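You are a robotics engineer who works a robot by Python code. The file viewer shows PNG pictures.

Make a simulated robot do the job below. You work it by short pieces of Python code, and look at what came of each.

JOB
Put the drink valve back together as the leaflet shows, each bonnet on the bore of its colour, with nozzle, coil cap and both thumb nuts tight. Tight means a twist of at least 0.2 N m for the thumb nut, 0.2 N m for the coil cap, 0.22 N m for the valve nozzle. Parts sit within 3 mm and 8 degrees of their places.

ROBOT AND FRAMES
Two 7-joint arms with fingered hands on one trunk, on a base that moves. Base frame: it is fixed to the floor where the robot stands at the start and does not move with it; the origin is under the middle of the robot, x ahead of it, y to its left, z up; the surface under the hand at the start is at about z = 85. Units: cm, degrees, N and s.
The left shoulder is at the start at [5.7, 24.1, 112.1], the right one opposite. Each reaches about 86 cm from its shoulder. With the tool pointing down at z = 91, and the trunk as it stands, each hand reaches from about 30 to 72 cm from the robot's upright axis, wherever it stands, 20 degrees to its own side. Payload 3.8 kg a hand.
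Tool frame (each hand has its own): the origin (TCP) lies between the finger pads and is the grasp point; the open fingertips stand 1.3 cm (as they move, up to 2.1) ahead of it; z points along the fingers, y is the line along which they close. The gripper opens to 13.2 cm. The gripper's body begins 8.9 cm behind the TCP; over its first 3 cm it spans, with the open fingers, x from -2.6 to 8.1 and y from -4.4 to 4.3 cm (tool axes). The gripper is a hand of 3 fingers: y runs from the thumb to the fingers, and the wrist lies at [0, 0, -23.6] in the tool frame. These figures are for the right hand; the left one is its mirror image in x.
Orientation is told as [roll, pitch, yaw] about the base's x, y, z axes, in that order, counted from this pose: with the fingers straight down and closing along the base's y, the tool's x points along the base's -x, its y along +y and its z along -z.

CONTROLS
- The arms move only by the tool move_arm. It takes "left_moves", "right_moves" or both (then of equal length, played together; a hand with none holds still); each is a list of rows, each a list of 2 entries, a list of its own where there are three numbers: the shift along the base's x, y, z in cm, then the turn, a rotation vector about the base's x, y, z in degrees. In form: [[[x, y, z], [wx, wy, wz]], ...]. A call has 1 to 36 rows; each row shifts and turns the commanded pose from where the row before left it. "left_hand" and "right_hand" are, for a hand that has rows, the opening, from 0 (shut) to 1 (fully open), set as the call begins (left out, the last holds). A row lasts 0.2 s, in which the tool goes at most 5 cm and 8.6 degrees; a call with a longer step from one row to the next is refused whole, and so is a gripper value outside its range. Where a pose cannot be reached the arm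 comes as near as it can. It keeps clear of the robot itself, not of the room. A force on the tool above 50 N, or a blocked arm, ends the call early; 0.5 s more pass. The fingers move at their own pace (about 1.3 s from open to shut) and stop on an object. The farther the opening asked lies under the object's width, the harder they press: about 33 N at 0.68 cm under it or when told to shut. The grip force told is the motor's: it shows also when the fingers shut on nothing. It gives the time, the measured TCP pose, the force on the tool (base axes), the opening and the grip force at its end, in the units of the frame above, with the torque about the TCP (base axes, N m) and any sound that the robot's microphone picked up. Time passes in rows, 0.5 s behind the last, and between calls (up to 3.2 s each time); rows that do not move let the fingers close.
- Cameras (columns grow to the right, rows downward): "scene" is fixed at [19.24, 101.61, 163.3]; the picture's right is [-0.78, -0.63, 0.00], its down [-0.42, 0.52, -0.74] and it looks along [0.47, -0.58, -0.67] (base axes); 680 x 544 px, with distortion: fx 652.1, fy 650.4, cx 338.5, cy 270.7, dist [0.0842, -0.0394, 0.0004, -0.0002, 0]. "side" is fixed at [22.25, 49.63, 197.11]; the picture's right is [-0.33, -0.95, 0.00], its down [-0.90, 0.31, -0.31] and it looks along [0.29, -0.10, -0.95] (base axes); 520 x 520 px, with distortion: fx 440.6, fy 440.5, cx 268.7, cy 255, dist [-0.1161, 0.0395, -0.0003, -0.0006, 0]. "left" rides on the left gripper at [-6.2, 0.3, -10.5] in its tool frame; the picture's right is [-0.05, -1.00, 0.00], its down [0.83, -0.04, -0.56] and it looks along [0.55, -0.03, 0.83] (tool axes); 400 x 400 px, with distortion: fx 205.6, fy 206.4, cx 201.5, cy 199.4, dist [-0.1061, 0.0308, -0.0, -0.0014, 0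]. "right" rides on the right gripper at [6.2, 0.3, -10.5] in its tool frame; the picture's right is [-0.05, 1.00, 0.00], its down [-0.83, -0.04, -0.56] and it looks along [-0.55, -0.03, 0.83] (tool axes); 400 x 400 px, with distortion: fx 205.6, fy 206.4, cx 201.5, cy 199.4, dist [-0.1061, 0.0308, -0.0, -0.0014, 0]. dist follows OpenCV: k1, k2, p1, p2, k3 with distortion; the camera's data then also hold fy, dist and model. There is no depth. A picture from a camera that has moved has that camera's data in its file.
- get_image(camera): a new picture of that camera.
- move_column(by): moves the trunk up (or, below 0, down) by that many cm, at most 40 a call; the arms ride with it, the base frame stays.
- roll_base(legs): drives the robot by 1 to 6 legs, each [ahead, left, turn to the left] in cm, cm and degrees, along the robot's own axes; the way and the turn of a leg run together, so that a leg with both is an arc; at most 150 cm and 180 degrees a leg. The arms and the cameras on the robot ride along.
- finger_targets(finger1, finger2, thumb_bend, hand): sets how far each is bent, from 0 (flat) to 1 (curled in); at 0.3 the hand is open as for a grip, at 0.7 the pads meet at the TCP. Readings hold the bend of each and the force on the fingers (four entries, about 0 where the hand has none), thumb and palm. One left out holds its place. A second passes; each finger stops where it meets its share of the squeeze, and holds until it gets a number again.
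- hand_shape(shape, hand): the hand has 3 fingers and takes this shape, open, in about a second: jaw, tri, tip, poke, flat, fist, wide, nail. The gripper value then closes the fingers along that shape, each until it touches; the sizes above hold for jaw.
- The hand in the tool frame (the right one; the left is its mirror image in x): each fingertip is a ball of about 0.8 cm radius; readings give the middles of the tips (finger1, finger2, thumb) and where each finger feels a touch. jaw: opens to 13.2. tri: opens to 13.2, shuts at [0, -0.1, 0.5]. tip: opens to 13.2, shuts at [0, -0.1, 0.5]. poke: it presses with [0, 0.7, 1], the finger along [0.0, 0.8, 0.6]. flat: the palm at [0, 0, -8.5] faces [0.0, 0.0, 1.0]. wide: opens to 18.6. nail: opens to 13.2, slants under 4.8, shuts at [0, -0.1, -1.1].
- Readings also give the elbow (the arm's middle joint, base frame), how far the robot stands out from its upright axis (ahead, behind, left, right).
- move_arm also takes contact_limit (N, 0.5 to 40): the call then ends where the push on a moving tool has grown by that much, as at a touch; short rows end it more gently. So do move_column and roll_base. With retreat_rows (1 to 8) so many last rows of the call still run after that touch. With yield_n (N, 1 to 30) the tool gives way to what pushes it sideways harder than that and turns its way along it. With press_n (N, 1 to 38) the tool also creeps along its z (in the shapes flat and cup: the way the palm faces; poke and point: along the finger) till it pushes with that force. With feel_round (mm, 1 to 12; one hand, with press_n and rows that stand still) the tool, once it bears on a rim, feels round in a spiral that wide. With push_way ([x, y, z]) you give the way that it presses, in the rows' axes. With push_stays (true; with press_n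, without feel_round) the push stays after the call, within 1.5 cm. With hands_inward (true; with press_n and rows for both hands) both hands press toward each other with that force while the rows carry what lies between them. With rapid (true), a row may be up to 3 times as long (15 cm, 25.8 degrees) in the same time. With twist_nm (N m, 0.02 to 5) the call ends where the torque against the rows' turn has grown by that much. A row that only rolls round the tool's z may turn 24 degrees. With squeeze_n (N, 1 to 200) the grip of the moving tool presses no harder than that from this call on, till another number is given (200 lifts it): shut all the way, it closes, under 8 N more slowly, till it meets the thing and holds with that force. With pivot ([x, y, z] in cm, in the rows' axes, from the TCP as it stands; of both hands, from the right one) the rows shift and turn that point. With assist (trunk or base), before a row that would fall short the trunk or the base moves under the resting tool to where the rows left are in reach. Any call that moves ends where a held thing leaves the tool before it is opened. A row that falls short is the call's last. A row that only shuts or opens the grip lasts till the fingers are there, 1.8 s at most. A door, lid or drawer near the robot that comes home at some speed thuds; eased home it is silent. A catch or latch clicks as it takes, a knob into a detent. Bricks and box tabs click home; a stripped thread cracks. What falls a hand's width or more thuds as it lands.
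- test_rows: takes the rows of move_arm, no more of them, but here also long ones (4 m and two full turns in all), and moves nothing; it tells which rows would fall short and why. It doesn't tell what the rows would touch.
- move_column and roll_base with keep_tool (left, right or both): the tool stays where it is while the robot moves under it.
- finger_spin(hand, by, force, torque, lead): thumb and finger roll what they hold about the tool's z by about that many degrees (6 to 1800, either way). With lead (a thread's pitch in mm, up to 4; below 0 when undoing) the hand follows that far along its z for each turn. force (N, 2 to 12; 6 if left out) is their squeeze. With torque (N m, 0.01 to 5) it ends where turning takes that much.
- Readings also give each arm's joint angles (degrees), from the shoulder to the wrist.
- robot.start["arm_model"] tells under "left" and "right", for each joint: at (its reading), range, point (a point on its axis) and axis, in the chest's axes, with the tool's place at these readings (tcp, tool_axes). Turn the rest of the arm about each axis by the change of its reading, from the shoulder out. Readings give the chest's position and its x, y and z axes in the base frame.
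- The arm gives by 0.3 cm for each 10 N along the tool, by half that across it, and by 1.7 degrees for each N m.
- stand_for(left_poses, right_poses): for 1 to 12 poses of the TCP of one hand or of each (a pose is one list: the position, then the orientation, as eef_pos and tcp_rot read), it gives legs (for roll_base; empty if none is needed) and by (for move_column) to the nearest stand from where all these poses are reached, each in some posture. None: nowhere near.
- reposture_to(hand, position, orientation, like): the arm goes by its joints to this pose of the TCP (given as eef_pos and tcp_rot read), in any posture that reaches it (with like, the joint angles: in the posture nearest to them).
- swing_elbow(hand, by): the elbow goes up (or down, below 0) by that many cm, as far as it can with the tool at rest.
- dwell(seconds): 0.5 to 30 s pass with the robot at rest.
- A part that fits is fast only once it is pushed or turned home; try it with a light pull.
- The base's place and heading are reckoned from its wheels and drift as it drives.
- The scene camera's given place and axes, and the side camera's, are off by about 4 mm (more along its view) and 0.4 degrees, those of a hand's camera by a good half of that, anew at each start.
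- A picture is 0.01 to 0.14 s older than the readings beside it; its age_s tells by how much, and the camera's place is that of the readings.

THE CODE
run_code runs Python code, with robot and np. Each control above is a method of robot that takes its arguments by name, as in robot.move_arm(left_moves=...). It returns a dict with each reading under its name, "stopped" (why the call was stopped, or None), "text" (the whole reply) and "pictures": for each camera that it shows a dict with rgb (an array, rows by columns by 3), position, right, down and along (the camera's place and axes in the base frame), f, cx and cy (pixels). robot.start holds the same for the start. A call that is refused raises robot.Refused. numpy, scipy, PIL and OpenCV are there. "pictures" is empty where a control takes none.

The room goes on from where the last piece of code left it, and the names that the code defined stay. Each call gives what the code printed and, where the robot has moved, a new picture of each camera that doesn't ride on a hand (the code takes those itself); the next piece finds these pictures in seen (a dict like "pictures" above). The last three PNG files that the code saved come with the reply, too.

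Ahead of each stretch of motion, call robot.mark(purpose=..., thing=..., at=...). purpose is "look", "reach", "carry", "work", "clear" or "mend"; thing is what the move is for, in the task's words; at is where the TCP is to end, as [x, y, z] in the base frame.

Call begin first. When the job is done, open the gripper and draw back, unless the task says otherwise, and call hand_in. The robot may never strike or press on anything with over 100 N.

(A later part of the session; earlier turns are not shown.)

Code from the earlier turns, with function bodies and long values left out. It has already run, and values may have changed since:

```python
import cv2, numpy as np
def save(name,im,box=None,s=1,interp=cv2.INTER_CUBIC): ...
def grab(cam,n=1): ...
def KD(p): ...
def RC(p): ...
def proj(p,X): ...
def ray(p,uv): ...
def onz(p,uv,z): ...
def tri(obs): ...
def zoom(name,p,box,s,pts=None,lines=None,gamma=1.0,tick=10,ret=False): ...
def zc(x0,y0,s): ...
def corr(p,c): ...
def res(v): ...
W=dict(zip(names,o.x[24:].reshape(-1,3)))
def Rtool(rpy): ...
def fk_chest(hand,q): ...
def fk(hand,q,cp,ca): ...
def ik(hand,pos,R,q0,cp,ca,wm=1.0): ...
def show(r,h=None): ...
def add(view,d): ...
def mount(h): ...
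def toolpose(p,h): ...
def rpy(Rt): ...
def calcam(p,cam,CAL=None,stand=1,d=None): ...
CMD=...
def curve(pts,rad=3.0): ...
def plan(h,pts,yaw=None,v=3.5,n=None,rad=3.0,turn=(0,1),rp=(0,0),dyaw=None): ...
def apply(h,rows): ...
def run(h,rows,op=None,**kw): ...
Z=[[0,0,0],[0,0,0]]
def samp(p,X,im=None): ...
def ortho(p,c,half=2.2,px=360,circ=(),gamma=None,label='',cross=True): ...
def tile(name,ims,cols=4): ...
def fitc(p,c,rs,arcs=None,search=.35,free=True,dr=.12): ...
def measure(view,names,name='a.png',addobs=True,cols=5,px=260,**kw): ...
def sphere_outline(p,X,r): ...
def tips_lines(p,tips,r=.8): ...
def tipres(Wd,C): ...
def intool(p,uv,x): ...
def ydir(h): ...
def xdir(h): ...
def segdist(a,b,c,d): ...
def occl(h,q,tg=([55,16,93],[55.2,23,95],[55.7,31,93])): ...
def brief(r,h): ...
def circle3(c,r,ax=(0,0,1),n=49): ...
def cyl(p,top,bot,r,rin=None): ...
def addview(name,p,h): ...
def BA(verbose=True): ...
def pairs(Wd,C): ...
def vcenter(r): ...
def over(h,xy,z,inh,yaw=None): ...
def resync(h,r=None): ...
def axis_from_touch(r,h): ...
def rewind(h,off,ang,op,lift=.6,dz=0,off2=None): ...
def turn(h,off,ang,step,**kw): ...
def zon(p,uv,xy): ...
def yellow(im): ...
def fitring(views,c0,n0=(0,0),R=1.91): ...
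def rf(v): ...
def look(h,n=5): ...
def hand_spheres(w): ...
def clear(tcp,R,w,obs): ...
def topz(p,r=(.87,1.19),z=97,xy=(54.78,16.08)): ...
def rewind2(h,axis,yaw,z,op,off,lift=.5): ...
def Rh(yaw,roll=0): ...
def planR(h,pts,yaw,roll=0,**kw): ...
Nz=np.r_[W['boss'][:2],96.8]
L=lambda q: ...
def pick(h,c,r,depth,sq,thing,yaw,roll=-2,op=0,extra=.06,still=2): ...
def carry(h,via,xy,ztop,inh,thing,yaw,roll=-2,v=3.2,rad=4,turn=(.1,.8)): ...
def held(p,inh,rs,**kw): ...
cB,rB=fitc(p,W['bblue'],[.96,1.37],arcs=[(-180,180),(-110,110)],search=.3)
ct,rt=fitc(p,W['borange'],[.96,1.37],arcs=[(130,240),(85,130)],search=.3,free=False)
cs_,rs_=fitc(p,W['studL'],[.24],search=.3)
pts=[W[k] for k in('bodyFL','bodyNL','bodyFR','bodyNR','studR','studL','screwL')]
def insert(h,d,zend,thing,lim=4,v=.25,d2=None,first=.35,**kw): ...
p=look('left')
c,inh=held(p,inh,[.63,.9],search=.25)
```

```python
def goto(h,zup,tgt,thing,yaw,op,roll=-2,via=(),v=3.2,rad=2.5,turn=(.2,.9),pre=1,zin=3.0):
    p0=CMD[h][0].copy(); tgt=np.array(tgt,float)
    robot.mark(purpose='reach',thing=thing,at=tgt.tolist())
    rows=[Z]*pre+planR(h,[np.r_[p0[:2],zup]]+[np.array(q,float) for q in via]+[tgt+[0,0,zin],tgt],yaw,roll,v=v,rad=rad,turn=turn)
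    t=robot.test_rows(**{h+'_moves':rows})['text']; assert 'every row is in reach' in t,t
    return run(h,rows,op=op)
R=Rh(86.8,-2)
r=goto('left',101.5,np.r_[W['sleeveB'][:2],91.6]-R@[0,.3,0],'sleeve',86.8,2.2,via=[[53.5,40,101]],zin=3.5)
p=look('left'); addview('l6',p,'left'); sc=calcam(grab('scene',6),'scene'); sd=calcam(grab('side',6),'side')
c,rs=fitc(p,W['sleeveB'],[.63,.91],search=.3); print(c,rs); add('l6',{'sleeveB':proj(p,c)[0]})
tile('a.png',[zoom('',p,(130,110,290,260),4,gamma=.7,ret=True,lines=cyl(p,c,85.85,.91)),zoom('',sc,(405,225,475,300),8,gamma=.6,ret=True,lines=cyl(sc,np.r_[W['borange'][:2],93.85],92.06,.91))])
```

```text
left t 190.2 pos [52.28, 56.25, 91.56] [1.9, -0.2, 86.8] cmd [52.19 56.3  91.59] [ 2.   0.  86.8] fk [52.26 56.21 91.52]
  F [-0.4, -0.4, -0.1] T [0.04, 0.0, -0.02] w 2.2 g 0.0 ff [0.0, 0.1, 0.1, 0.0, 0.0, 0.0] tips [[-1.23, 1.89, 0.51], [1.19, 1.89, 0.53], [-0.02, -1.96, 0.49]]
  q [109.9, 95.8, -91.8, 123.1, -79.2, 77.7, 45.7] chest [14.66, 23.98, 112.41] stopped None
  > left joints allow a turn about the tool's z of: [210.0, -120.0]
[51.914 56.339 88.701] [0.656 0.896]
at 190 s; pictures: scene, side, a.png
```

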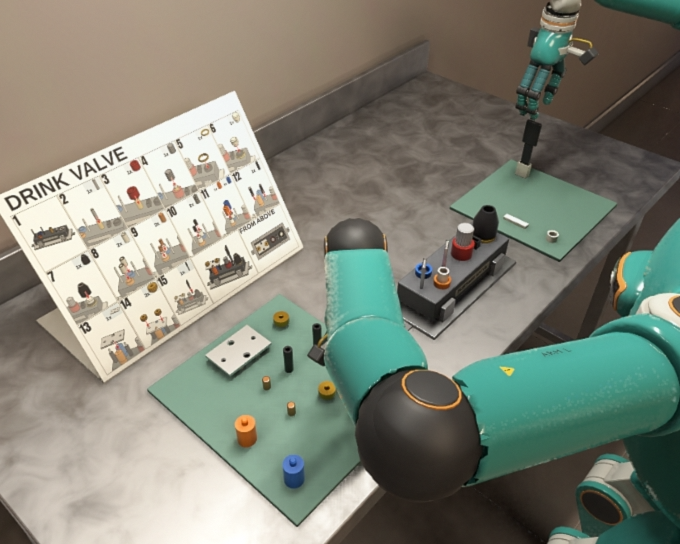

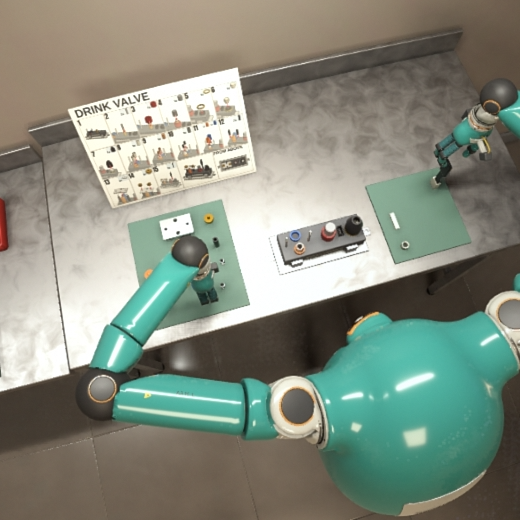

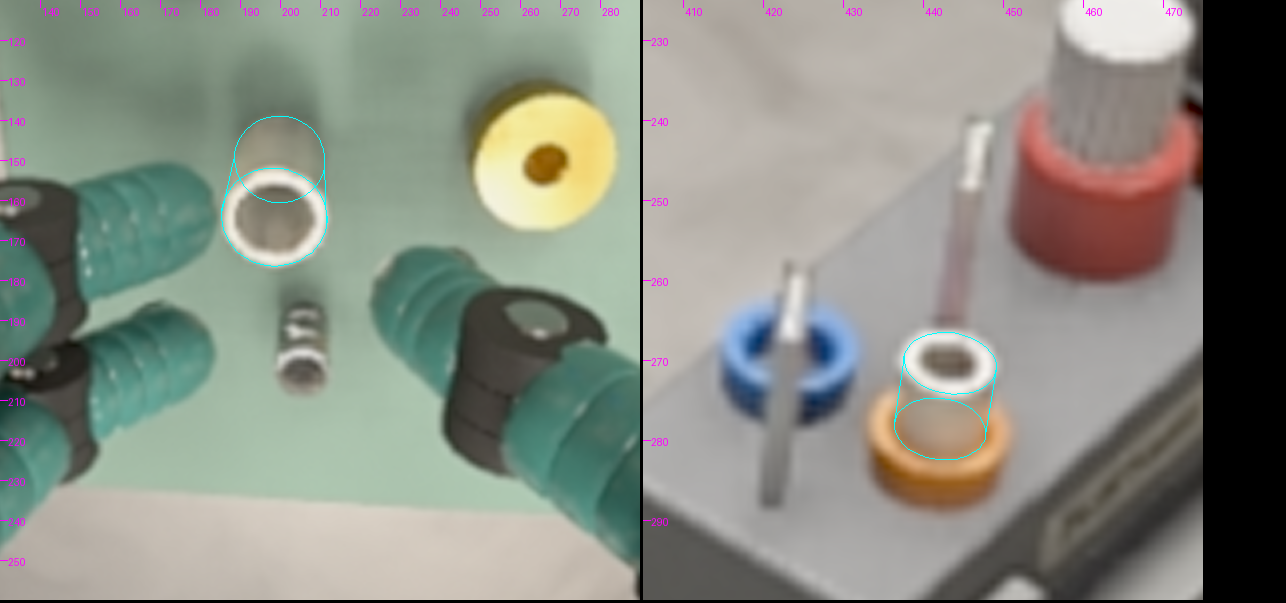

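```python
OBST={'studL':(*W['studL'][:2],.3,97.45),'studR':(*W['studR'][:2],.3,97.45),'sl1':(*W['borange'][:2],.91,93.85)}
t=np.r_[W['bblue'][:2],93.7]-R@[0,.3,0]
print(clear(t,R,.85,OBST),clear(t,R,1.8,OBST))
r=pick('left',c,.91,.65,6,'sleeve',86.8)
p=look('left'); c,inh=held(p,p['Rt'].T@(c-p['tcp']),[.65,.9],search=.3); print(axis_from_touch(r,'left'))
r=carry('left',[96,[57,39,101.4],101.4],W['bblue'],92.06+.75+2.85,inh,'sleeve',86.8,rad=3.5)
p=look('left'); addview('l7',p,'left')
c,inh=held(p,inh,[.65,.9],search=.2)
cb,_=fitc(p,c-[0,0,2.85],[.9],arcs=[(85,215)],search=.2,free=False); print('bottom',cb)
ct,rt=fitc(p,W['bblue'],[.96,1.37],arcs=[(130,240),(85,140)],search=.3,free=False); print('bore',ct,ct-W['bblue'])
tile('a.png',[zoom('',p,(120,115,260,230),6,gamma=.6,ret=True,lines=cyl(p,c,cb,.9)+[proj(p,circle3(ct,x)) for x in rt]),zoom('',p,(120,115,260,230),6,gamma=.6,ret=True)])
```

```text
{'studL': 0.81, 'studR': 0.68, 'sl1': 0.43} {'studL': 0.84, 'studR': 0.71, 'sl1': 0.12}
left t 191.2 pos [52.19, 56.24, 88.41] [2.3, 0.1, 86.7] cmd [52.24 56.32 88.49] [ 2.   0.  86.8] fk [52.23 56.33 88.37]
  F [0.3, 0.2, -0.4] T [0.01, -0.01, 0.01] w 2.2 g 0.1 ff [0.0, 0.0, 0.1, 0.0, 0.0, 0.0] tips [[-1.23, 1.89, 0.51], [1.19, 1.89, 0.53], [-0.02, -1.96, 0.49]]
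  q [105.9, 94.4, -93.1, 122.6, -82.1, 73.7, 45.8] chest [14.66, 23.98, 112.41] stopped None
  > left joints allow a turn about the tool's z of: [210.0, -120.0]
left t 192.5 pos [52.2, 56.25, 88.46] [2.2, 0.1, 86.7] cmd [52.24 56.32 88.49] [ 2.   0.  86.8] fk [52.28 56.31 88.42]
  F [0.3, -0.7, 0.4] T [0.0, -0.02, -0.02] w 0.76 g 6.0 ff [2.9, 3.5, 0.0, 0.0, 6.1, 0.1] tips [[-1.2, 1.18, 0.52], [1.16, 1.27, 0.49], [-0.05, -1.24, 0.36]]
  q [106.0, 94.4, -93.1, 122.6, -82.1, 73.7, 45.9] chest [14.66, 23.98, 112.41] stopped None
  > left_mean force: [-0.07, -0.01, 0.16]
  > left_touch: [[-0.76, 0.78, 0.53], [0.83, 0.76, 0.51], [0.13, -0.7, 0.5]]
  > right_mean force: [0.3, -0.17, 0.14]
  > left joints allow a turn about the tool's z of: [210.0, -120.0]
held top [51.98 56.18 88.7 ] [0.66 0.89] in hand [ 0.12  0.25 -0.25]
[0.028 0.247]
left t 195.7 pos [57.85, 31.1, 95.31] [1.8, -0.1, 86.7] cmd [57.78 31.06 95.4 ] [ 2.   0.  86.8] fk [57.66 31.05 95.31]
  F [0.7, -0.4, -0.7] T [-0.02, -0.01, -0.04] w 0.77 g 5.3 ff [2.8, 3.5, 0.1, 0.0, 5.9, 0.0] tips [[-1.2, 1.18, 0.52], [1.16, 1.27, 0.49], [-0.05, -1.24, 0.36]]
  q [120.5, 53.2, -87.3, 104.3, -73.3, 81.6, 71.6] chest [14.56, 23.87, 112.45] stopped None
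  > left_touch: [[-0.66, 0.81, 0.52], [0.73, 0.84, 0.46], [0.16, -0.6, 0.42]]
  > left joints allow a turn about the tool's z of: [240.0, -130.0]
held top [57.46 30.98 95.63] [0.67 0.88] in hand [ 0.13  0.25 -0.25]
bottom [57.539 31.082 92.777]
bore [57.896 30.872 92.054] [ 0.357 -0.085  0.   ]
at 196 s; pictures: scene, side, a.png
```

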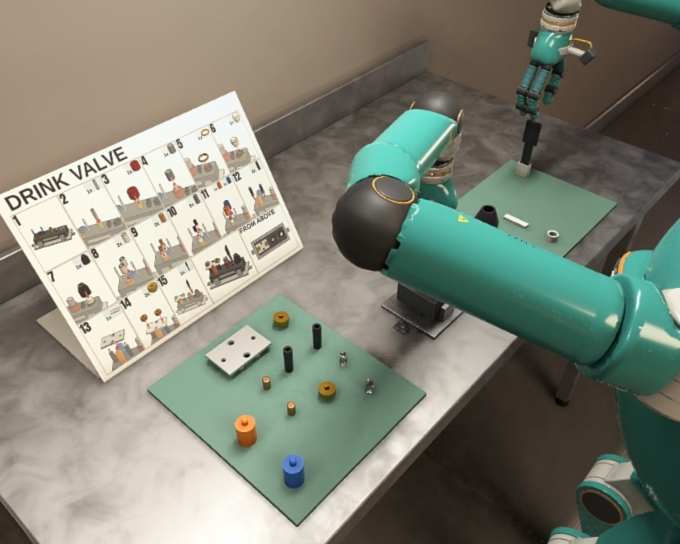

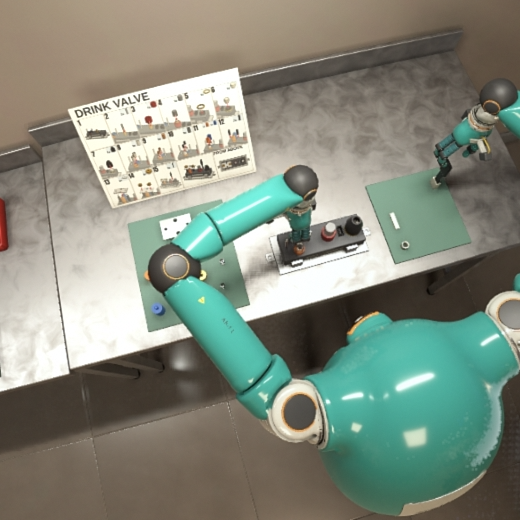

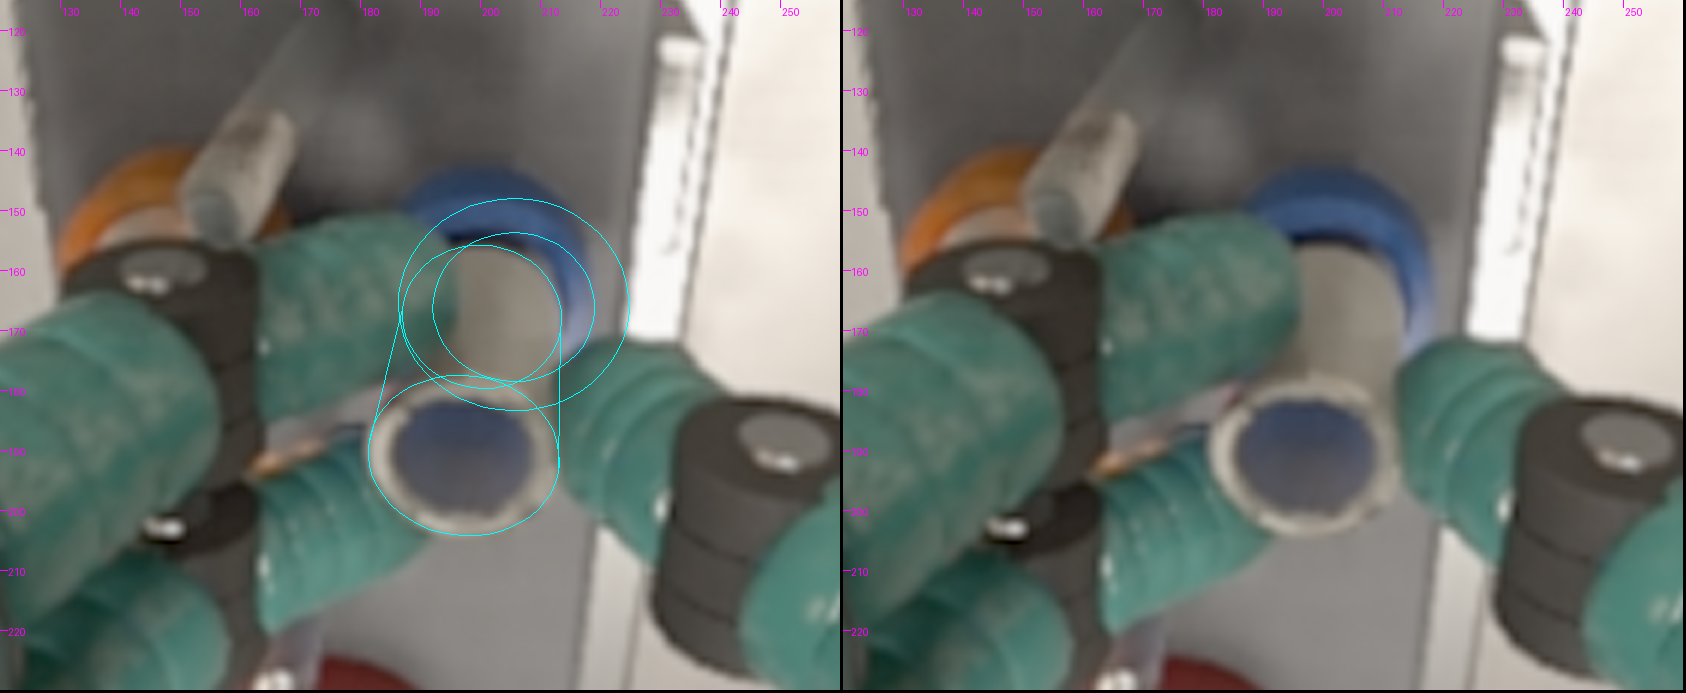

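```python
ct,rt=fitc(p,W['bblue']+[-.05,-.05,0],[.96,1.37],arcs=[(140,215),(80,200)],search=.1,free=False); print('bore',ct,ct-W['bblue'])
cb,_=fitc(p,c-[0,0,2.85],[.9],arcs=[(85,200)],search=.15,free=False); print('bottom',cb)
W['studL'][2]=W['studR'][2]=97.45
print('stud',onz(p,(155.7,151.3),97.45)-W['studL'])
tile('a.png',[ortho(p,W['bblue'],1.8,450,[(ct[0],ct[1],x) for x in rt],gamma=.5),ortho(p,c-[0,0,2.85],1.8,450,[(cb[0],cb[1],.9)],gamma=.5)])
```

```text
bore [57.491 30.911 92.054] [-0.047 -0.047  0.   ]
bottom [57.53  31.082 92.777]
stud [-0.006 -0.135  0.   ]
at 196 s; pictures: a.png
```

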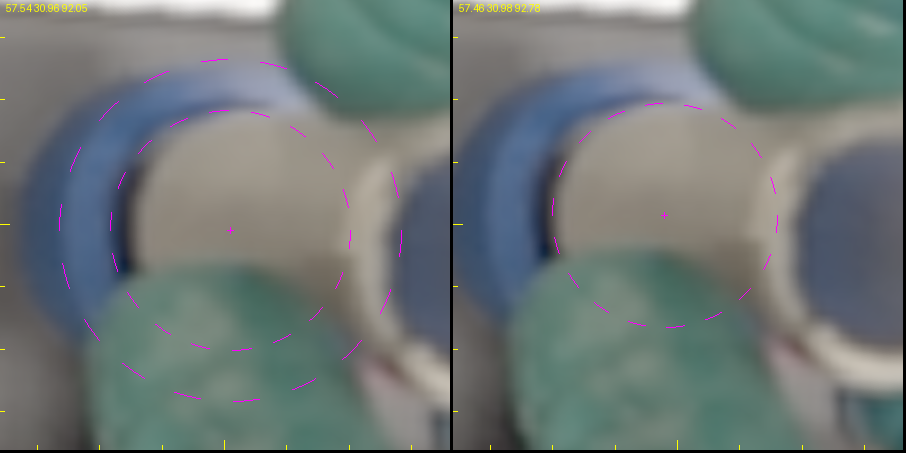

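```python
r=insert('left',(-.03,-.13),93.1,'sleeve',d2=(0,-.1))
p=look('left'); print(p['tcp']); c,inh=held(p,inh,[.65,.9],search=.25)
tile('a.png',[zoom('',p,(130,125,270,235),5,gamma=.6,ret=True)])
```

```text
left t 198.6 pos [57.85, 31.1, 93.59] [1.8, 0.0, 86.8] cmd [57.71 31.   93.1 ] [ 1.7 -0.  86.8] fk [57.76 31.04 93.48]
  F [-0.1, 0.9, 3.0] T [0.0, 0.0, -0.01] w 0.77 g 6.2 ff [2.9, 4.4, 0.0, 0.0, 6.5, 0.0] tips [[-1.23, 1.09, 0.51], [1.2, 1.22, 0.51], [-0.05, -1.24, 0.36]]
  q [118.8, 52.6, -88.1, 104.6, -75.3, 80.0, 72.2] chest [14.55, 23.88, 112.44] stopped stopped in row 12 (left hand): the force on the tool changed by as much as was asked; the commanded pose now lies on the row's line, as far along as the tool got
  > left_touch: [[-0.72, 0.73, 0.46], [0.84, 0.65, 0.52], [0.1, -0.71, 0.43]]
  > left joints allow a turn about the tool's z of: [240.0, -100.0]
  > stopped in row 12 (left hand): the force on the tool changed by as much as was asked; the commanded pose now lies on the row's line, as far along as the tool got
[57.743 31.101 93.582]
held top [57.55 30.98 93.84] [0.66 0.91] in hand [ 0.13  0.19 -0.25]
at 199 s; pictures: scene, side, a.png
```

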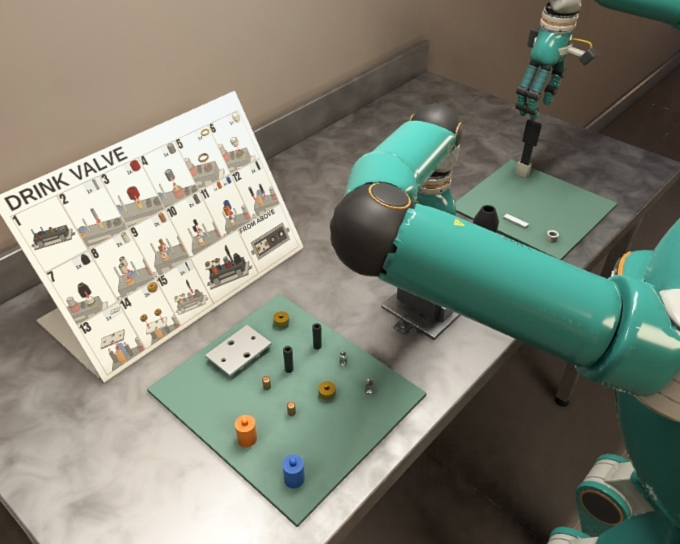

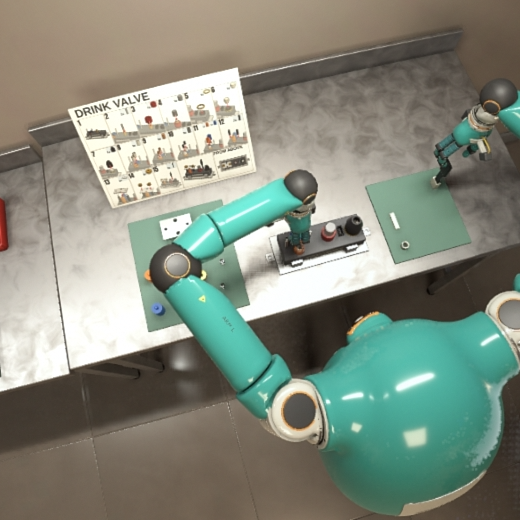

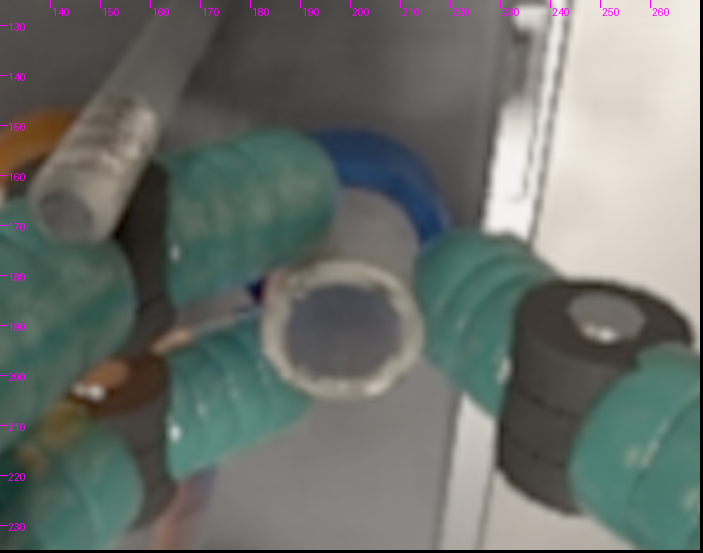

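```python
R=Rh(86.8,-2.5)
r=goto('left',101.3,np.r_[W['pistonA'][:2],90.6]-R@[0,.45,0],'piston',86.8,1.7,roll=-2.5,via=[[59.5,39,101]],zin=4)
p=look('left'); addview('l8',p,'left'); sc=calcam(grab('scene',6),'scene'); sd=calcam(grab('side',6),'side')
c,rs=fitc(p,W['pistonA'],[.49],search=.25); print(c,rs); add('l8',{'pistonA':proj(p,c)[0]})
cb,rb=fitc(p,np.r_[c[:2],85.9],[.55],arcs=[(100,260)],search=.2); print(cb,rb)
tile('a.png',[zoom('',p,(160,125,250,215),7,gamma=.7,ret=True,lines=cyl(p,c-[0,0,.06],85.9,.55)),zoom('',sd,(280,220,320,260),14,gamma=.8,ret=True)])
```

```text
left t 202.8 pos [65.2, 61.28, 90.45] [2.7, -0.2, 86.4] cmd [65.01 61.34 90.58] [ 2.5  0.  86.8] fk [65.26 61.35 90.49]
  F [-0.6, 0.7, -0.3] T [0.0, -0.01, 0.01] w 1.57 g 0.2 ff [0.1, 0.0, 0.0, 0.1, 0.0, 0.0] tips [[-1.13, 1.75, 0.52], [1.22, 1.59, 0.5], [-0.04, -1.79, 0.53]]
  q [106.2, 81.0, -90.6, 87.6, -76.2, 80.9, 24.2] chest [14.84, 23.95, 112.44] stopped None
  > left joints allow a turn about the tool's z of: [190.0, -150.0]
[64.655 61.348 87.645] [0.494]
[64.669 61.35  85.9  ] [0.58]
at 203 s; pictures: scene, side, a.png
```

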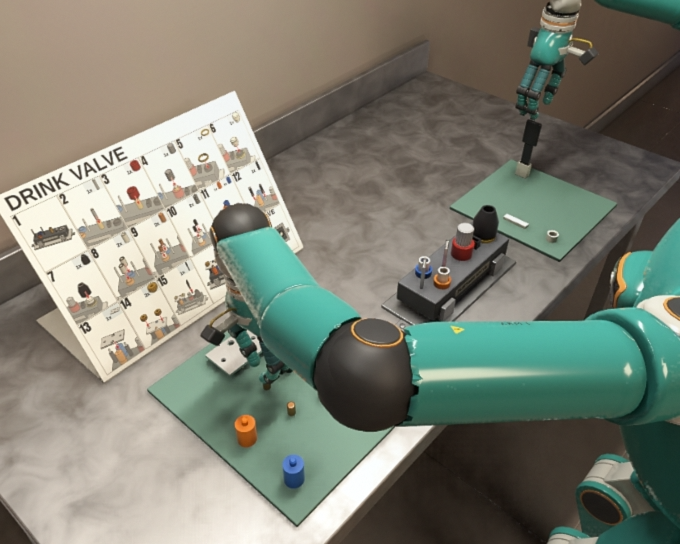

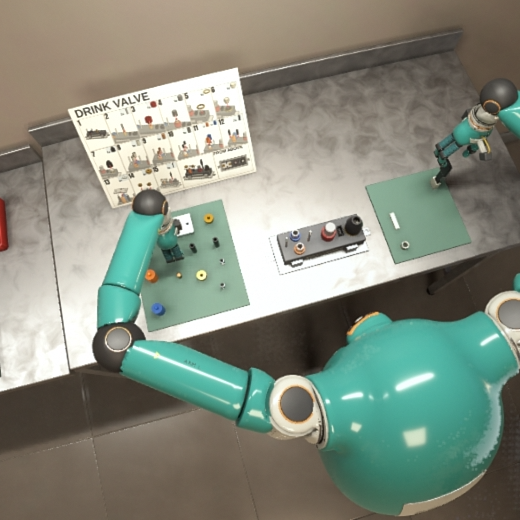

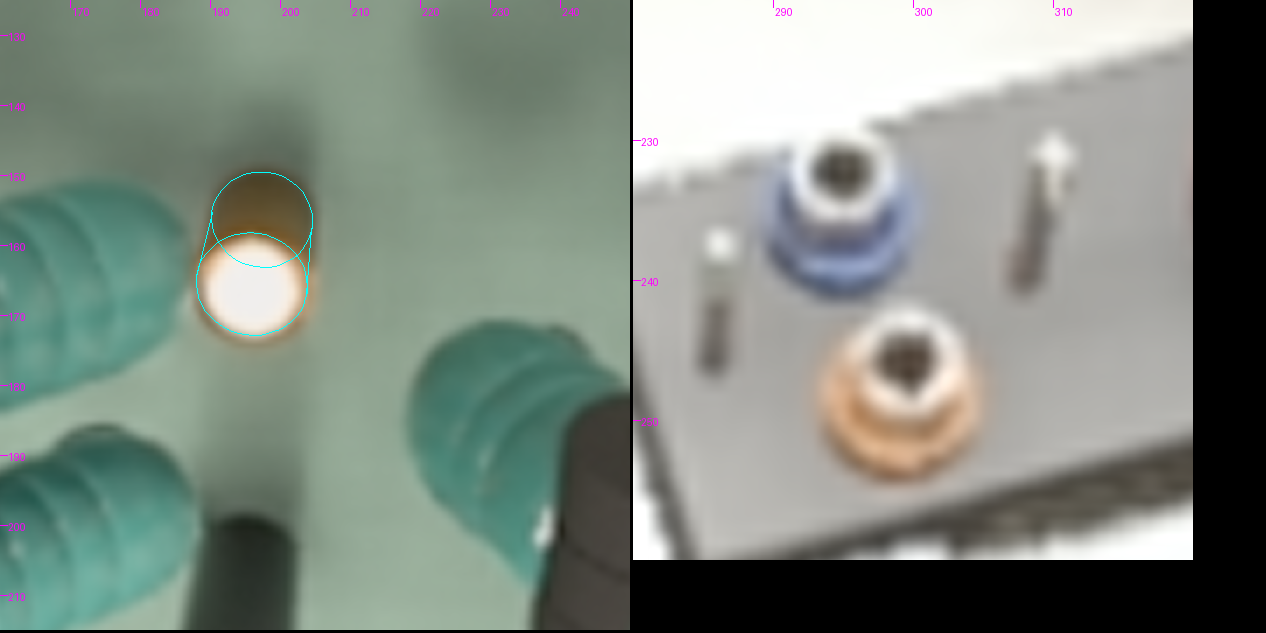

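```python
r=pick('left',c,.58,.45,4,'piston',86.8,roll=-2.5,extra=.03,still=3)
p=look('left'); c,inh=held(p,p['Rt'].T@(c-p['tcp']),[.49],search=.25); print(axis_from_touch(r,'left'))
tile('a.png',[zoom('',p,(160,135,250,225),7,gamma=.7,ret=True,lines=cyl(p,c-[0,0,.08],85.9,.58))])
```

```text
left t 204.1 pos [65.0, 61.26, 87.69] [2.9, -0.1, 86.8] cmd [65.06 61.33 87.63] [ 2.5  0.  86.8] fk [65.12 61.2  87.65]
  F [0.2, -0.1, -0.2] T [-0.03, -0.01, 0.01] w 1.57 g 0.0 ff [0.0, 0.0, 0.1, 0.0, 0.1, 0.0] tips [[-1.13, 1.75, 0.52], [1.22, 1.59, 0.5], [-0.04, -1.79, 0.53]]
  q [103.3, 80.1, -91.1, 88.0, -77.4, 77.5, 25.1] chest [14.84, 23.95, 112.44] stopped None
  > left joints allow a turn about the tool's z of: [190.0, -150.0]
left t 205.3 pos [64.98, 61.29, 87.69] [2.8, -0.1, 86.8] cmd [65.06 61.33 87.63] [ 2.5  0.  86.8] fk [65.11 61.29 87.68]
  F [0.1, 0.6, -0.5] T [-0.01, 0.0, 0.0] w 0.27 g 4.7 ff [2.9, 2.1, 0.1, 0.0, 3.3, 0.0] tips [[-1.2, 0.98, 0.54], [1.2, 0.93, 0.51], [0.05, -0.86, 0.27]]
  q [103.3, 80.2, -91.1, 88.0, -77.4, 77.5, 25.1] chest [14.84, 23.96, 112.44] stopped None
  > left_mean force: [-0.07, 0.12, -0.15]
  > left_touch: [[-0.62, 0.7, 0.54], [0.48, 0.66, 0.53], [-0.03, -0.17, 0.4]]
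  > right_mean force: [0.08, 0.06, 0.03]
  > left joints allow a turn about the tool's z of: [190.0, -150.0]
held top [64.49 61.22 87.64] [0.51] in hand [0.13 0.49 0.07]
[-0.079  0.432]
at 205 s; pictures: scene, side, a.png
```

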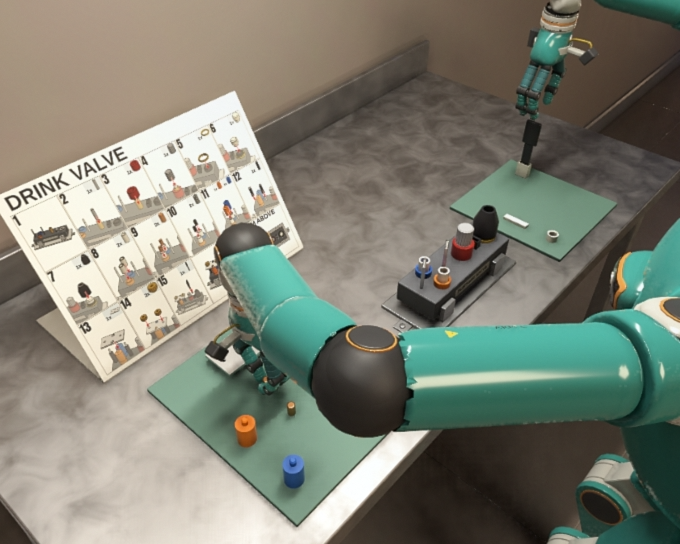

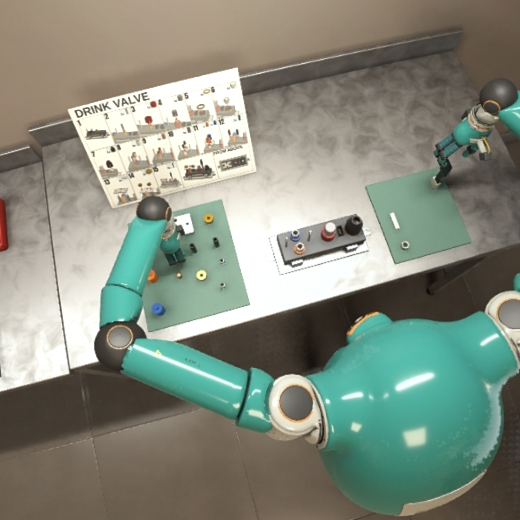

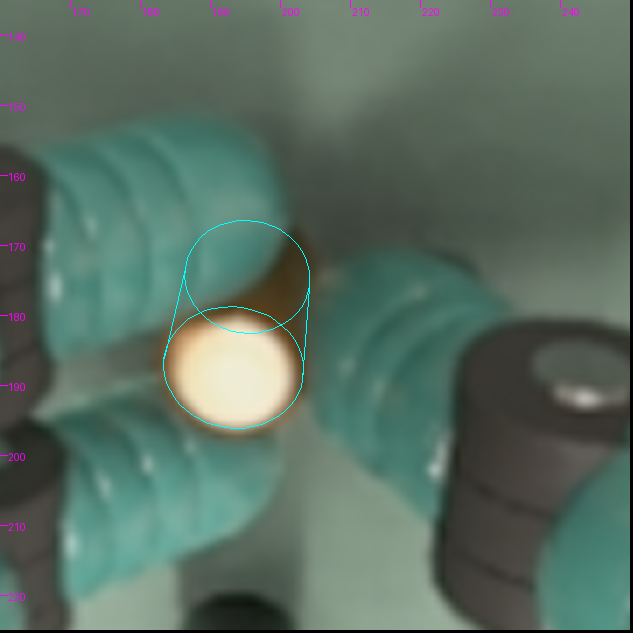

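```python
def inh_x0(p,c,x=0.0):
    """point on the camera ray through c whose tool x is x"""
    return intool(p,proj(p,c)[0],x)
inh=inh_x0(p,c,.02); print(inh)
SL={'o':np.r_[W['borange'][:2],93.85],'b':np.r_[W['bblue'][:2],93.85]}
r=carry('left',[96,[55.5,39,101.3],101.3],SL['o'],101.0,inh,'piston',86.8,roll=-4.5,rad=4)
p=look('left'); addview('l9',p,'left')
c,_=held(p,inh,[.5],search=.2); inh=inh_x0(p,c,.02); c=p['tcp']+p['Rt']@inh; print(inh,c,axis_from_touch(r,'left'))
ims=[]
for k in SL:
    ct,rt=fitc(p,SL[k],[.65,.9],arcs=[(30,300)]*2 if k=='o' else None,search=.2); print(k,ct,rt,ct-SL[k]); ims.append(ortho(p,SL[k],1.6,300,[(ct[0],ct[1],x) for x in rt]))
tile('b.png',ims)
tile('a.png',[zoom('',p,(160,105,260,210),7,gamma=.6,ret=True,lines=cyl(p,c-[0,0,.08],c[2]-1.8,.58))])
```

```text
[ 0.02   0.484 -0.115]
left t 208.8 pos [54.44, 31.13, 100.78] [4.4, 0.2, 86.9] cmd [ 54.31  31.16 100.85] [ 4.5  0.  86.8] fk [ 54.4   30.97 100.85]
  F [-0.6, -0.8, 0.1] T [-0.01, -0.02, 0.0] w 0.09 g 3.4 ff [2.4, 2.0, 0.0, 0.0, 2.6, 0.0] tips [[-1.17, 0.92, 0.49], [1.2, 0.93, 0.51], [0.01, -0.82, 0.35]]
  q [125.3, 55.7, -83.7, 107.2, -65.4, 86.6, 73.9] chest [14.7, 23.89, 112.54] stopped None
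  > left_touch: [[-0.58, 0.65, 0.46], [0.47, 0.71, 0.52], [0.01, -0.06, 0.59]]
  > left joints allow a turn about the tool's z of: [250.0, -130.0]
held top [ 53.87  31.1  101.01] [0.49] in hand [-0.02  0.48 -0.12]
[ 0.02   0.477 -0.045] [ 53.86   31.055 100.94 ] [-0.044  0.495]
o [53.843 31.091 93.85 ] [0.629 0.896] [ 0.005 -0.08   0.   ]
b [57.619 30.94  93.85 ] [0.605 0.918] [ 0.081 -0.017  0.   ]
at 209 s; pictures: scene, side, b.png, a.png
```

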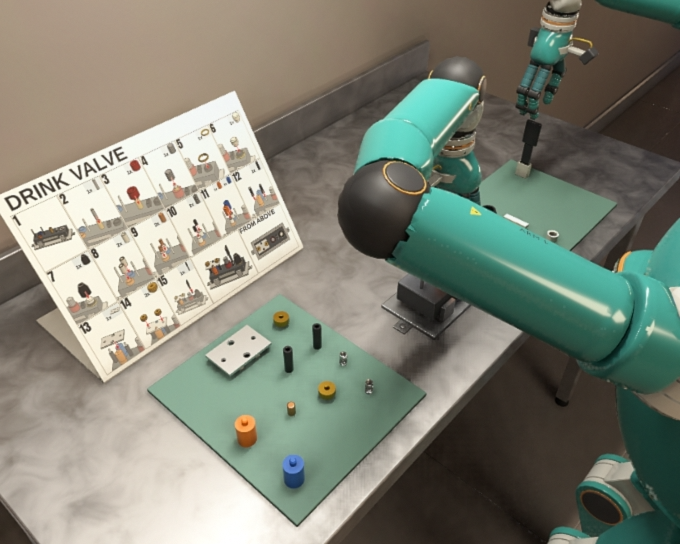

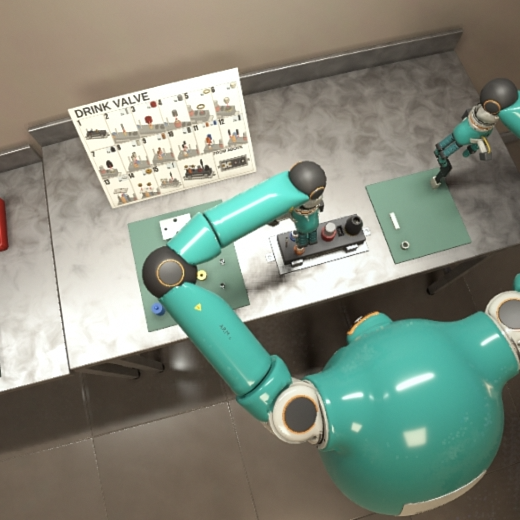

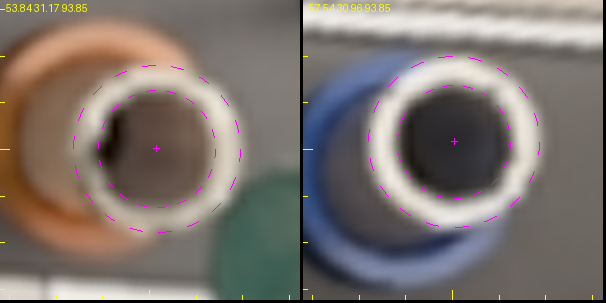

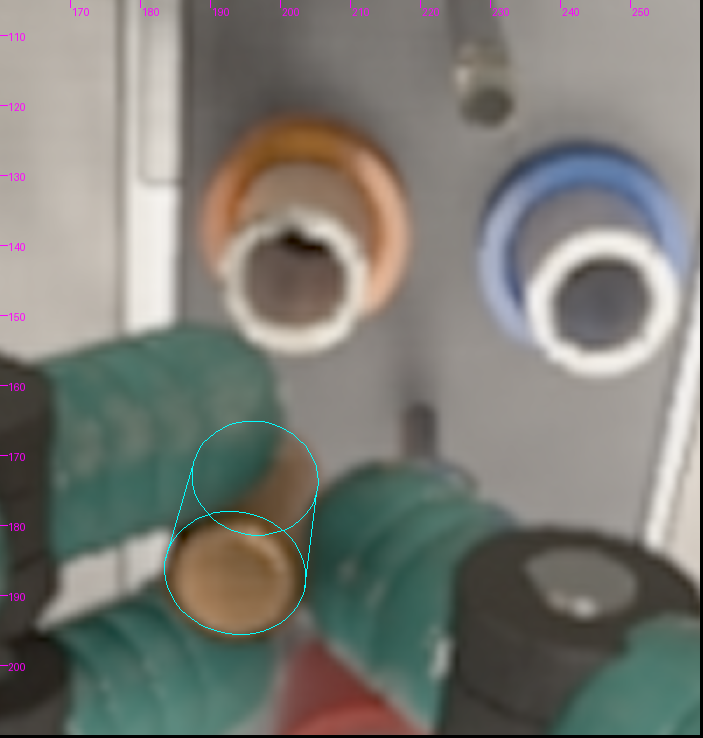

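```python
p0=CMD['left'][0].copy(); d=np.array([-.02,.02,0])
robot.mark(purpose='carry',thing='piston',at=np.r_[(p0+d)[:2],95.1].tolist())
r=run('left',plan('left',[np.r_[(p0+d)[:2],96.1]],v=1.6))
p=look('left'); c,i2=held(p,inh,[.5],search=.2)
ct,rt=fitc(p,SL['b'],[.62,.91],search=.25); print('blue sleeve',ct)
cs_=fitc(p,W['studL'],[.25],search=.25)[0]; print('stud',cs_-W['studL'])
tile('a.png',[zoom('',p,(160,120,280,210),7,gamma=.6,ret=True,lines=cyl(p,c-[0,0,.08],c[2]-1.8,.58)+[proj(p,circle3([53.843,31.091,93.85],x)) for x in(.63,.9)]+[proj(p,circle3([57.619,30.94,93.85],.91))])])
```

```text
left t 210.1 pos [54.32, 31.08, 95.97] [4.4, 0.2, 86.9] cmd [54.31 31.07 96.1 ] [ 4.4  0.3 86.9] fk [54.37 31.1  95.97]
  F [-0.5, -0.5, 0.1] T [0.0, -0.01, 0.03] w 0.09 g 2.5 ff [2.4, 1.8, 0.1, 0.1, 2.6, 0.0] tips [[-1.17, 0.92, 0.49], [1.2, 0.93, 0.51], [0.01, -0.82, 0.35]]
  q [120.7, 54.8, -85.9, 109.6, -70.6, 82.2, 75.4] chest [14.7, 23.89, 112.54] stopped None
  > left_touch: [[-0.64, 0.75, 0.48], [0.5, 0.65, 0.53], [0.0, -0.08, 0.49]]
  > left joints allow a turn about the tool's z of: [250.0, -100.0]
held top [53.84 31.09 96.07] [0.53] in hand [ 0.03  0.44 -0.05]
blue sleeve [57.606 30.976 93.85 ]
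stud [-0.002 -0.102  0.   ]
at 210 s; pictures: scene, side, a.png
```

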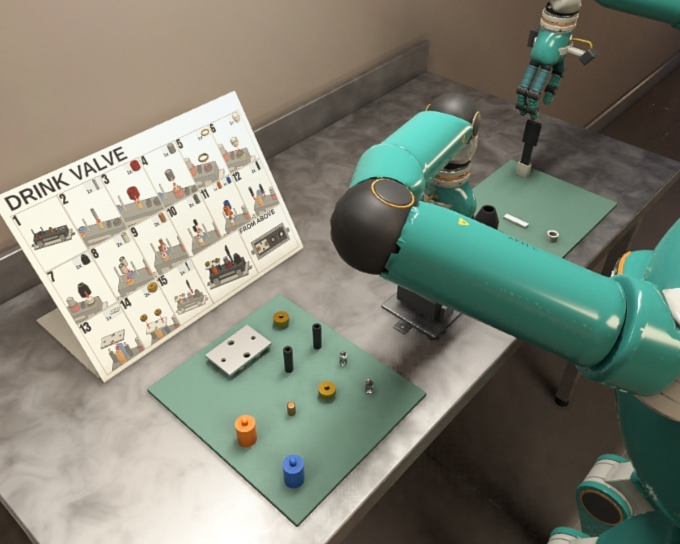

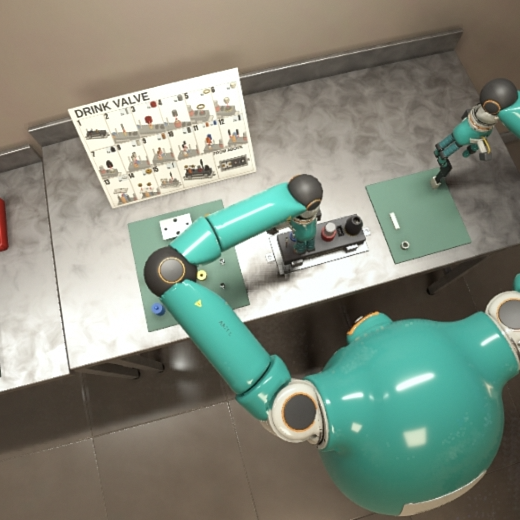

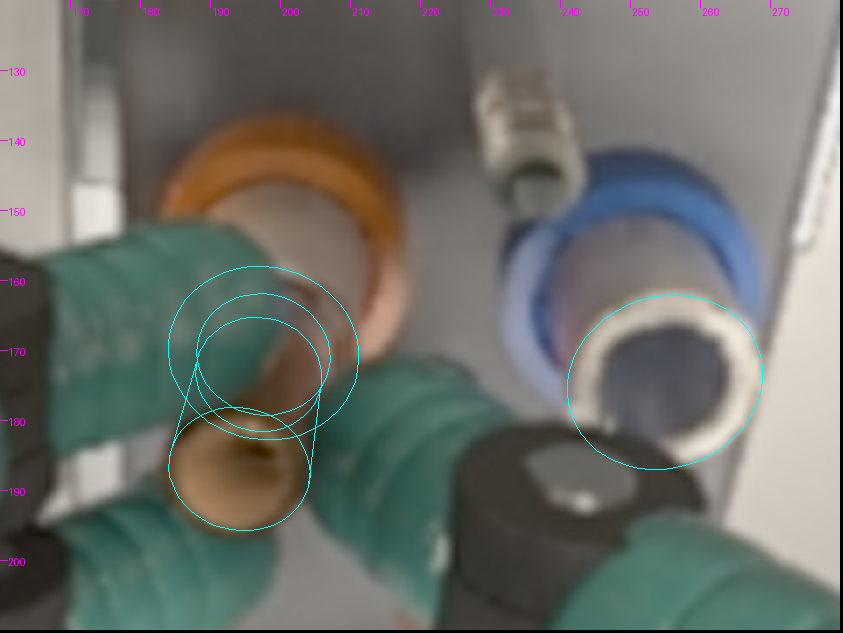

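```python
r=insert('left',(0,.02),95.05,'piston',lim=2.5,v=.15,first=.15)
p=look('left'); c,i2=held(p,inh,[.5],search=.25); print(p['tcp'])
tile('a.png',[zoom('',p,(160,130,250,210),7,gamma=.6,ret=True)])
```

```text
left t 212.3 pos [54.4, 31.14, 95.39] [4.4, 0.2, 86.9] cmd [54.27 31.12 95.05] [ 4.4  0.2 86.9] fk [54.4  31.03 95.46]
  F [0.2, -0.3, 0.3] T [0.02, -0.02, 0.01] w 0.0 g 3.5 ff [3.2, 2.2, 0.1, 0.0, 3.3, 0.1] tips [[-1.17, 0.92, 0.49], [1.2, 0.93, 0.51], [0.01, -0.82, 0.35]]
  q [120.2, 54.6, -86.1, 109.7, -71.2, 81.7, 75.5] chest [14.7, 23.89, 112.54] stopped stopped in row 8 (left hand): the force on the tool changed by as much as was asked; the commanded pose now lies on the row's line, as far along as the tool got
  > left_touch: [[-0.63, 0.69, 0.66], [0.65, 0.69, 0.57], [-0.01, -0.1, 0.5]]
  > left joints allow a turn about the tool's z of: [250.0, -100.0]
  > stopped in row 8 (left hand): the force on the tool changed by as much as was asked; the commanded pose now lies on the row's line, as far along as the tool got
held top [53.83 31.15 95.52] [0.5] in hand [ 0.    0.47 -0.04]
[54.295 31.127 95.436]
at 212 s; pictures: scene, side, a.png
```

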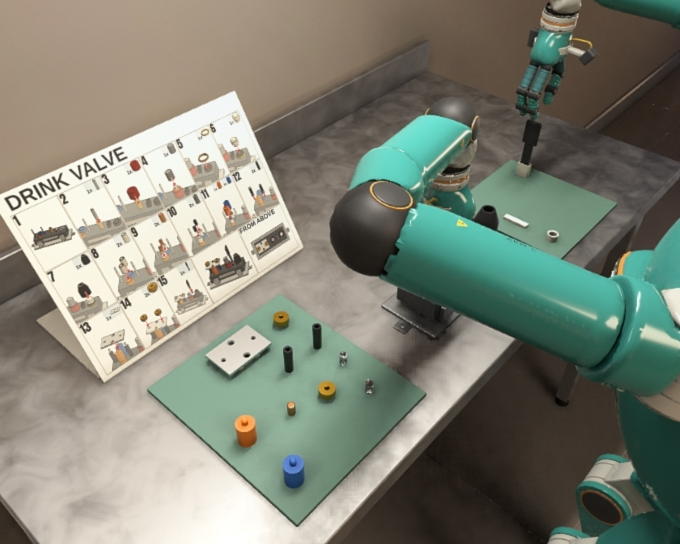

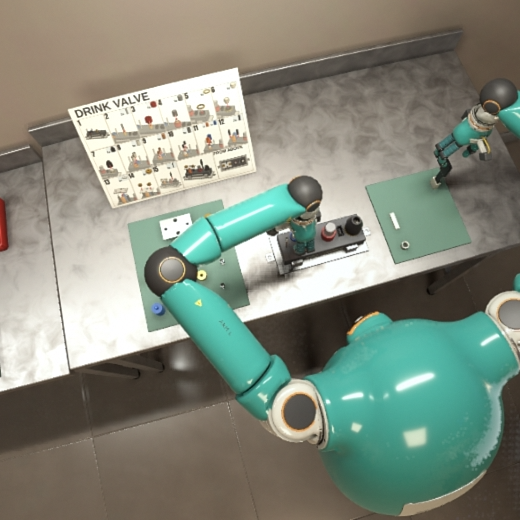

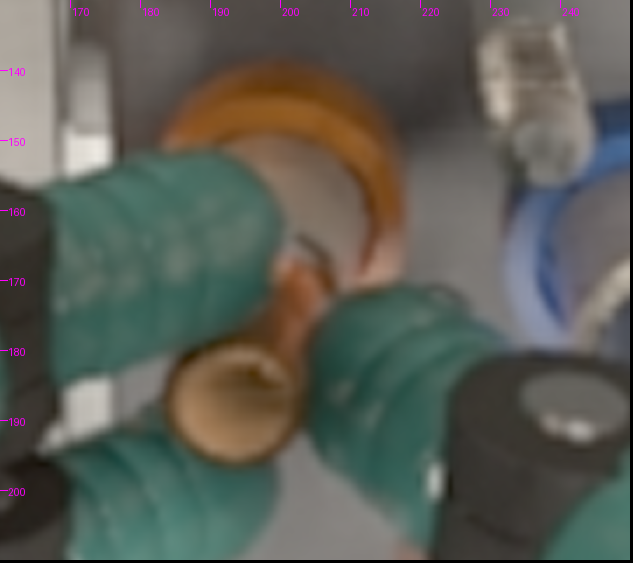

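```python
print(r['left_bend'])
robot.mark(purpose='clear',thing='piston',at=CMD['left'][0].tolist())
r=robot.finger_targets(thumb_bend=r['left_bend'][2]-0.035,hand='left'); brief(r,'left'); print(r['left_bend'])
p=look('left')
tile('a.png',[zoom('',p,(160,130,250,210),7,gamma=.6,ret=True)])
```

```text
[0.69, 0.7, 0.7]
left t 213.4 pos [54.39, 31.13, 95.42] [4.4, 0.3, 86.9] cmd [54.3  31.13 95.44] [ 4.3  0.3 86.9] fk [54.39 31.03 95.47]
  F [-1.4, 0.5, 1.2] T [0.01, -0.01, 0.04] w 1.17 g 1.3 ff [0.3, 1.5, 0.0, 0.0, 0.0, 0.1] tips [[-1.25, 0.94, 0.53], [1.2, 0.92, 0.67], [-0.03, -1.42, 0.47]]
  q [120.2, 54.6, -86.1, 109.7, -71.2, 81.7, 75.5] chest [14.69, 23.89, 112.54] stopped None
  > left_mean force: [-0.27, -0.01, 0.98]
  > left_touch: [-, [0.67, 0.72, 1.4], -]
  > right_mean force: [0.06, 0.2, -0.09]
[0.69, 0.69, 0.68]
at 213 s; pictures: scene, side, a.png
```

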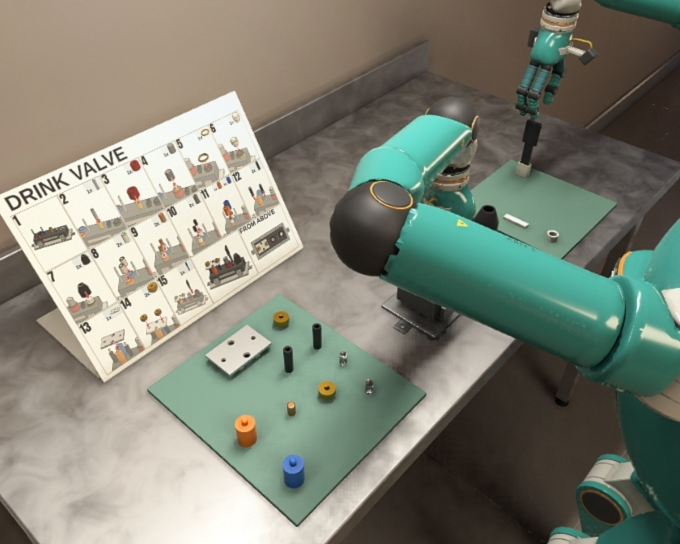

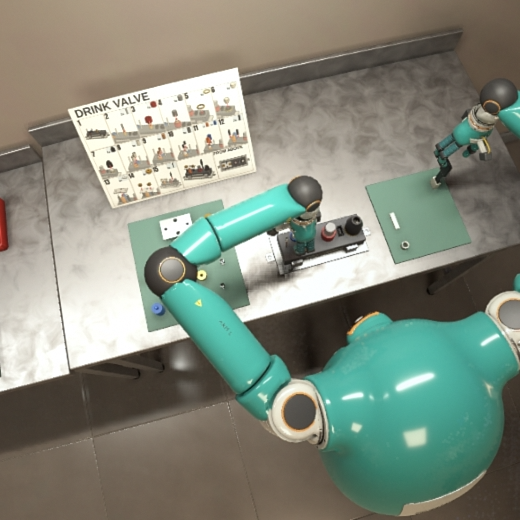

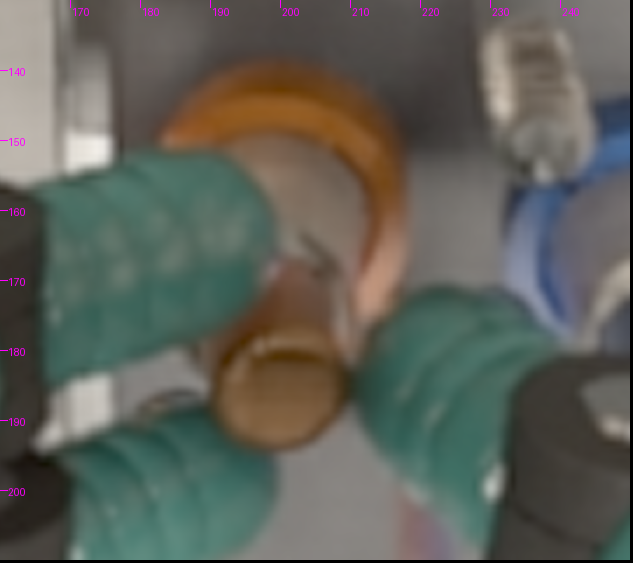

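```python
yd=ydir('left')*[1,1,0]
robot.mark(purpose='mend',thing='piston',at=(CMD['left'][0]+yd*.4+[0,0,.12]).tolist())
r=run('left',[[(yd*.03+[0,0,.06]).tolist(),[0,0,0]]]*2+[[(yd*.06).tolist(),[0,0,0]]]*6)
p=look('left')
tile('a.png',[zoom('',p,(160,130,250,210),7,gamma=.6,ret=True)])
```

```text
left t 215.3 pos [53.94, 31.16, 95.43] [4.3, 0.2, 86.8] cmd [53.87 31.15 95.57] [ 4.4  0.3 86.9] fk [53.9  31.17 95.52]
  F [-0.2, 0.3, 0.2] T [0.01, 0.01, -0.03] w 1.32 g 0.0 ff [0.0, 0.0, 0.0, 0.0, 0.1, 0.0] tips [[-1.25, 0.94, 0.53], [1.2, 0.92, 0.67], [0.07, -1.51, 0.46]]
  q [120.3, 55.0, -86.0, 110.8, -71.1, 81.7, 76.2] chest [14.7, 23.89, 112.54] stopped None
  > left joints allow a turn about the tool's z of: [250.0, -100.0]
at 215 s; pictures: scene, side, a.png
```

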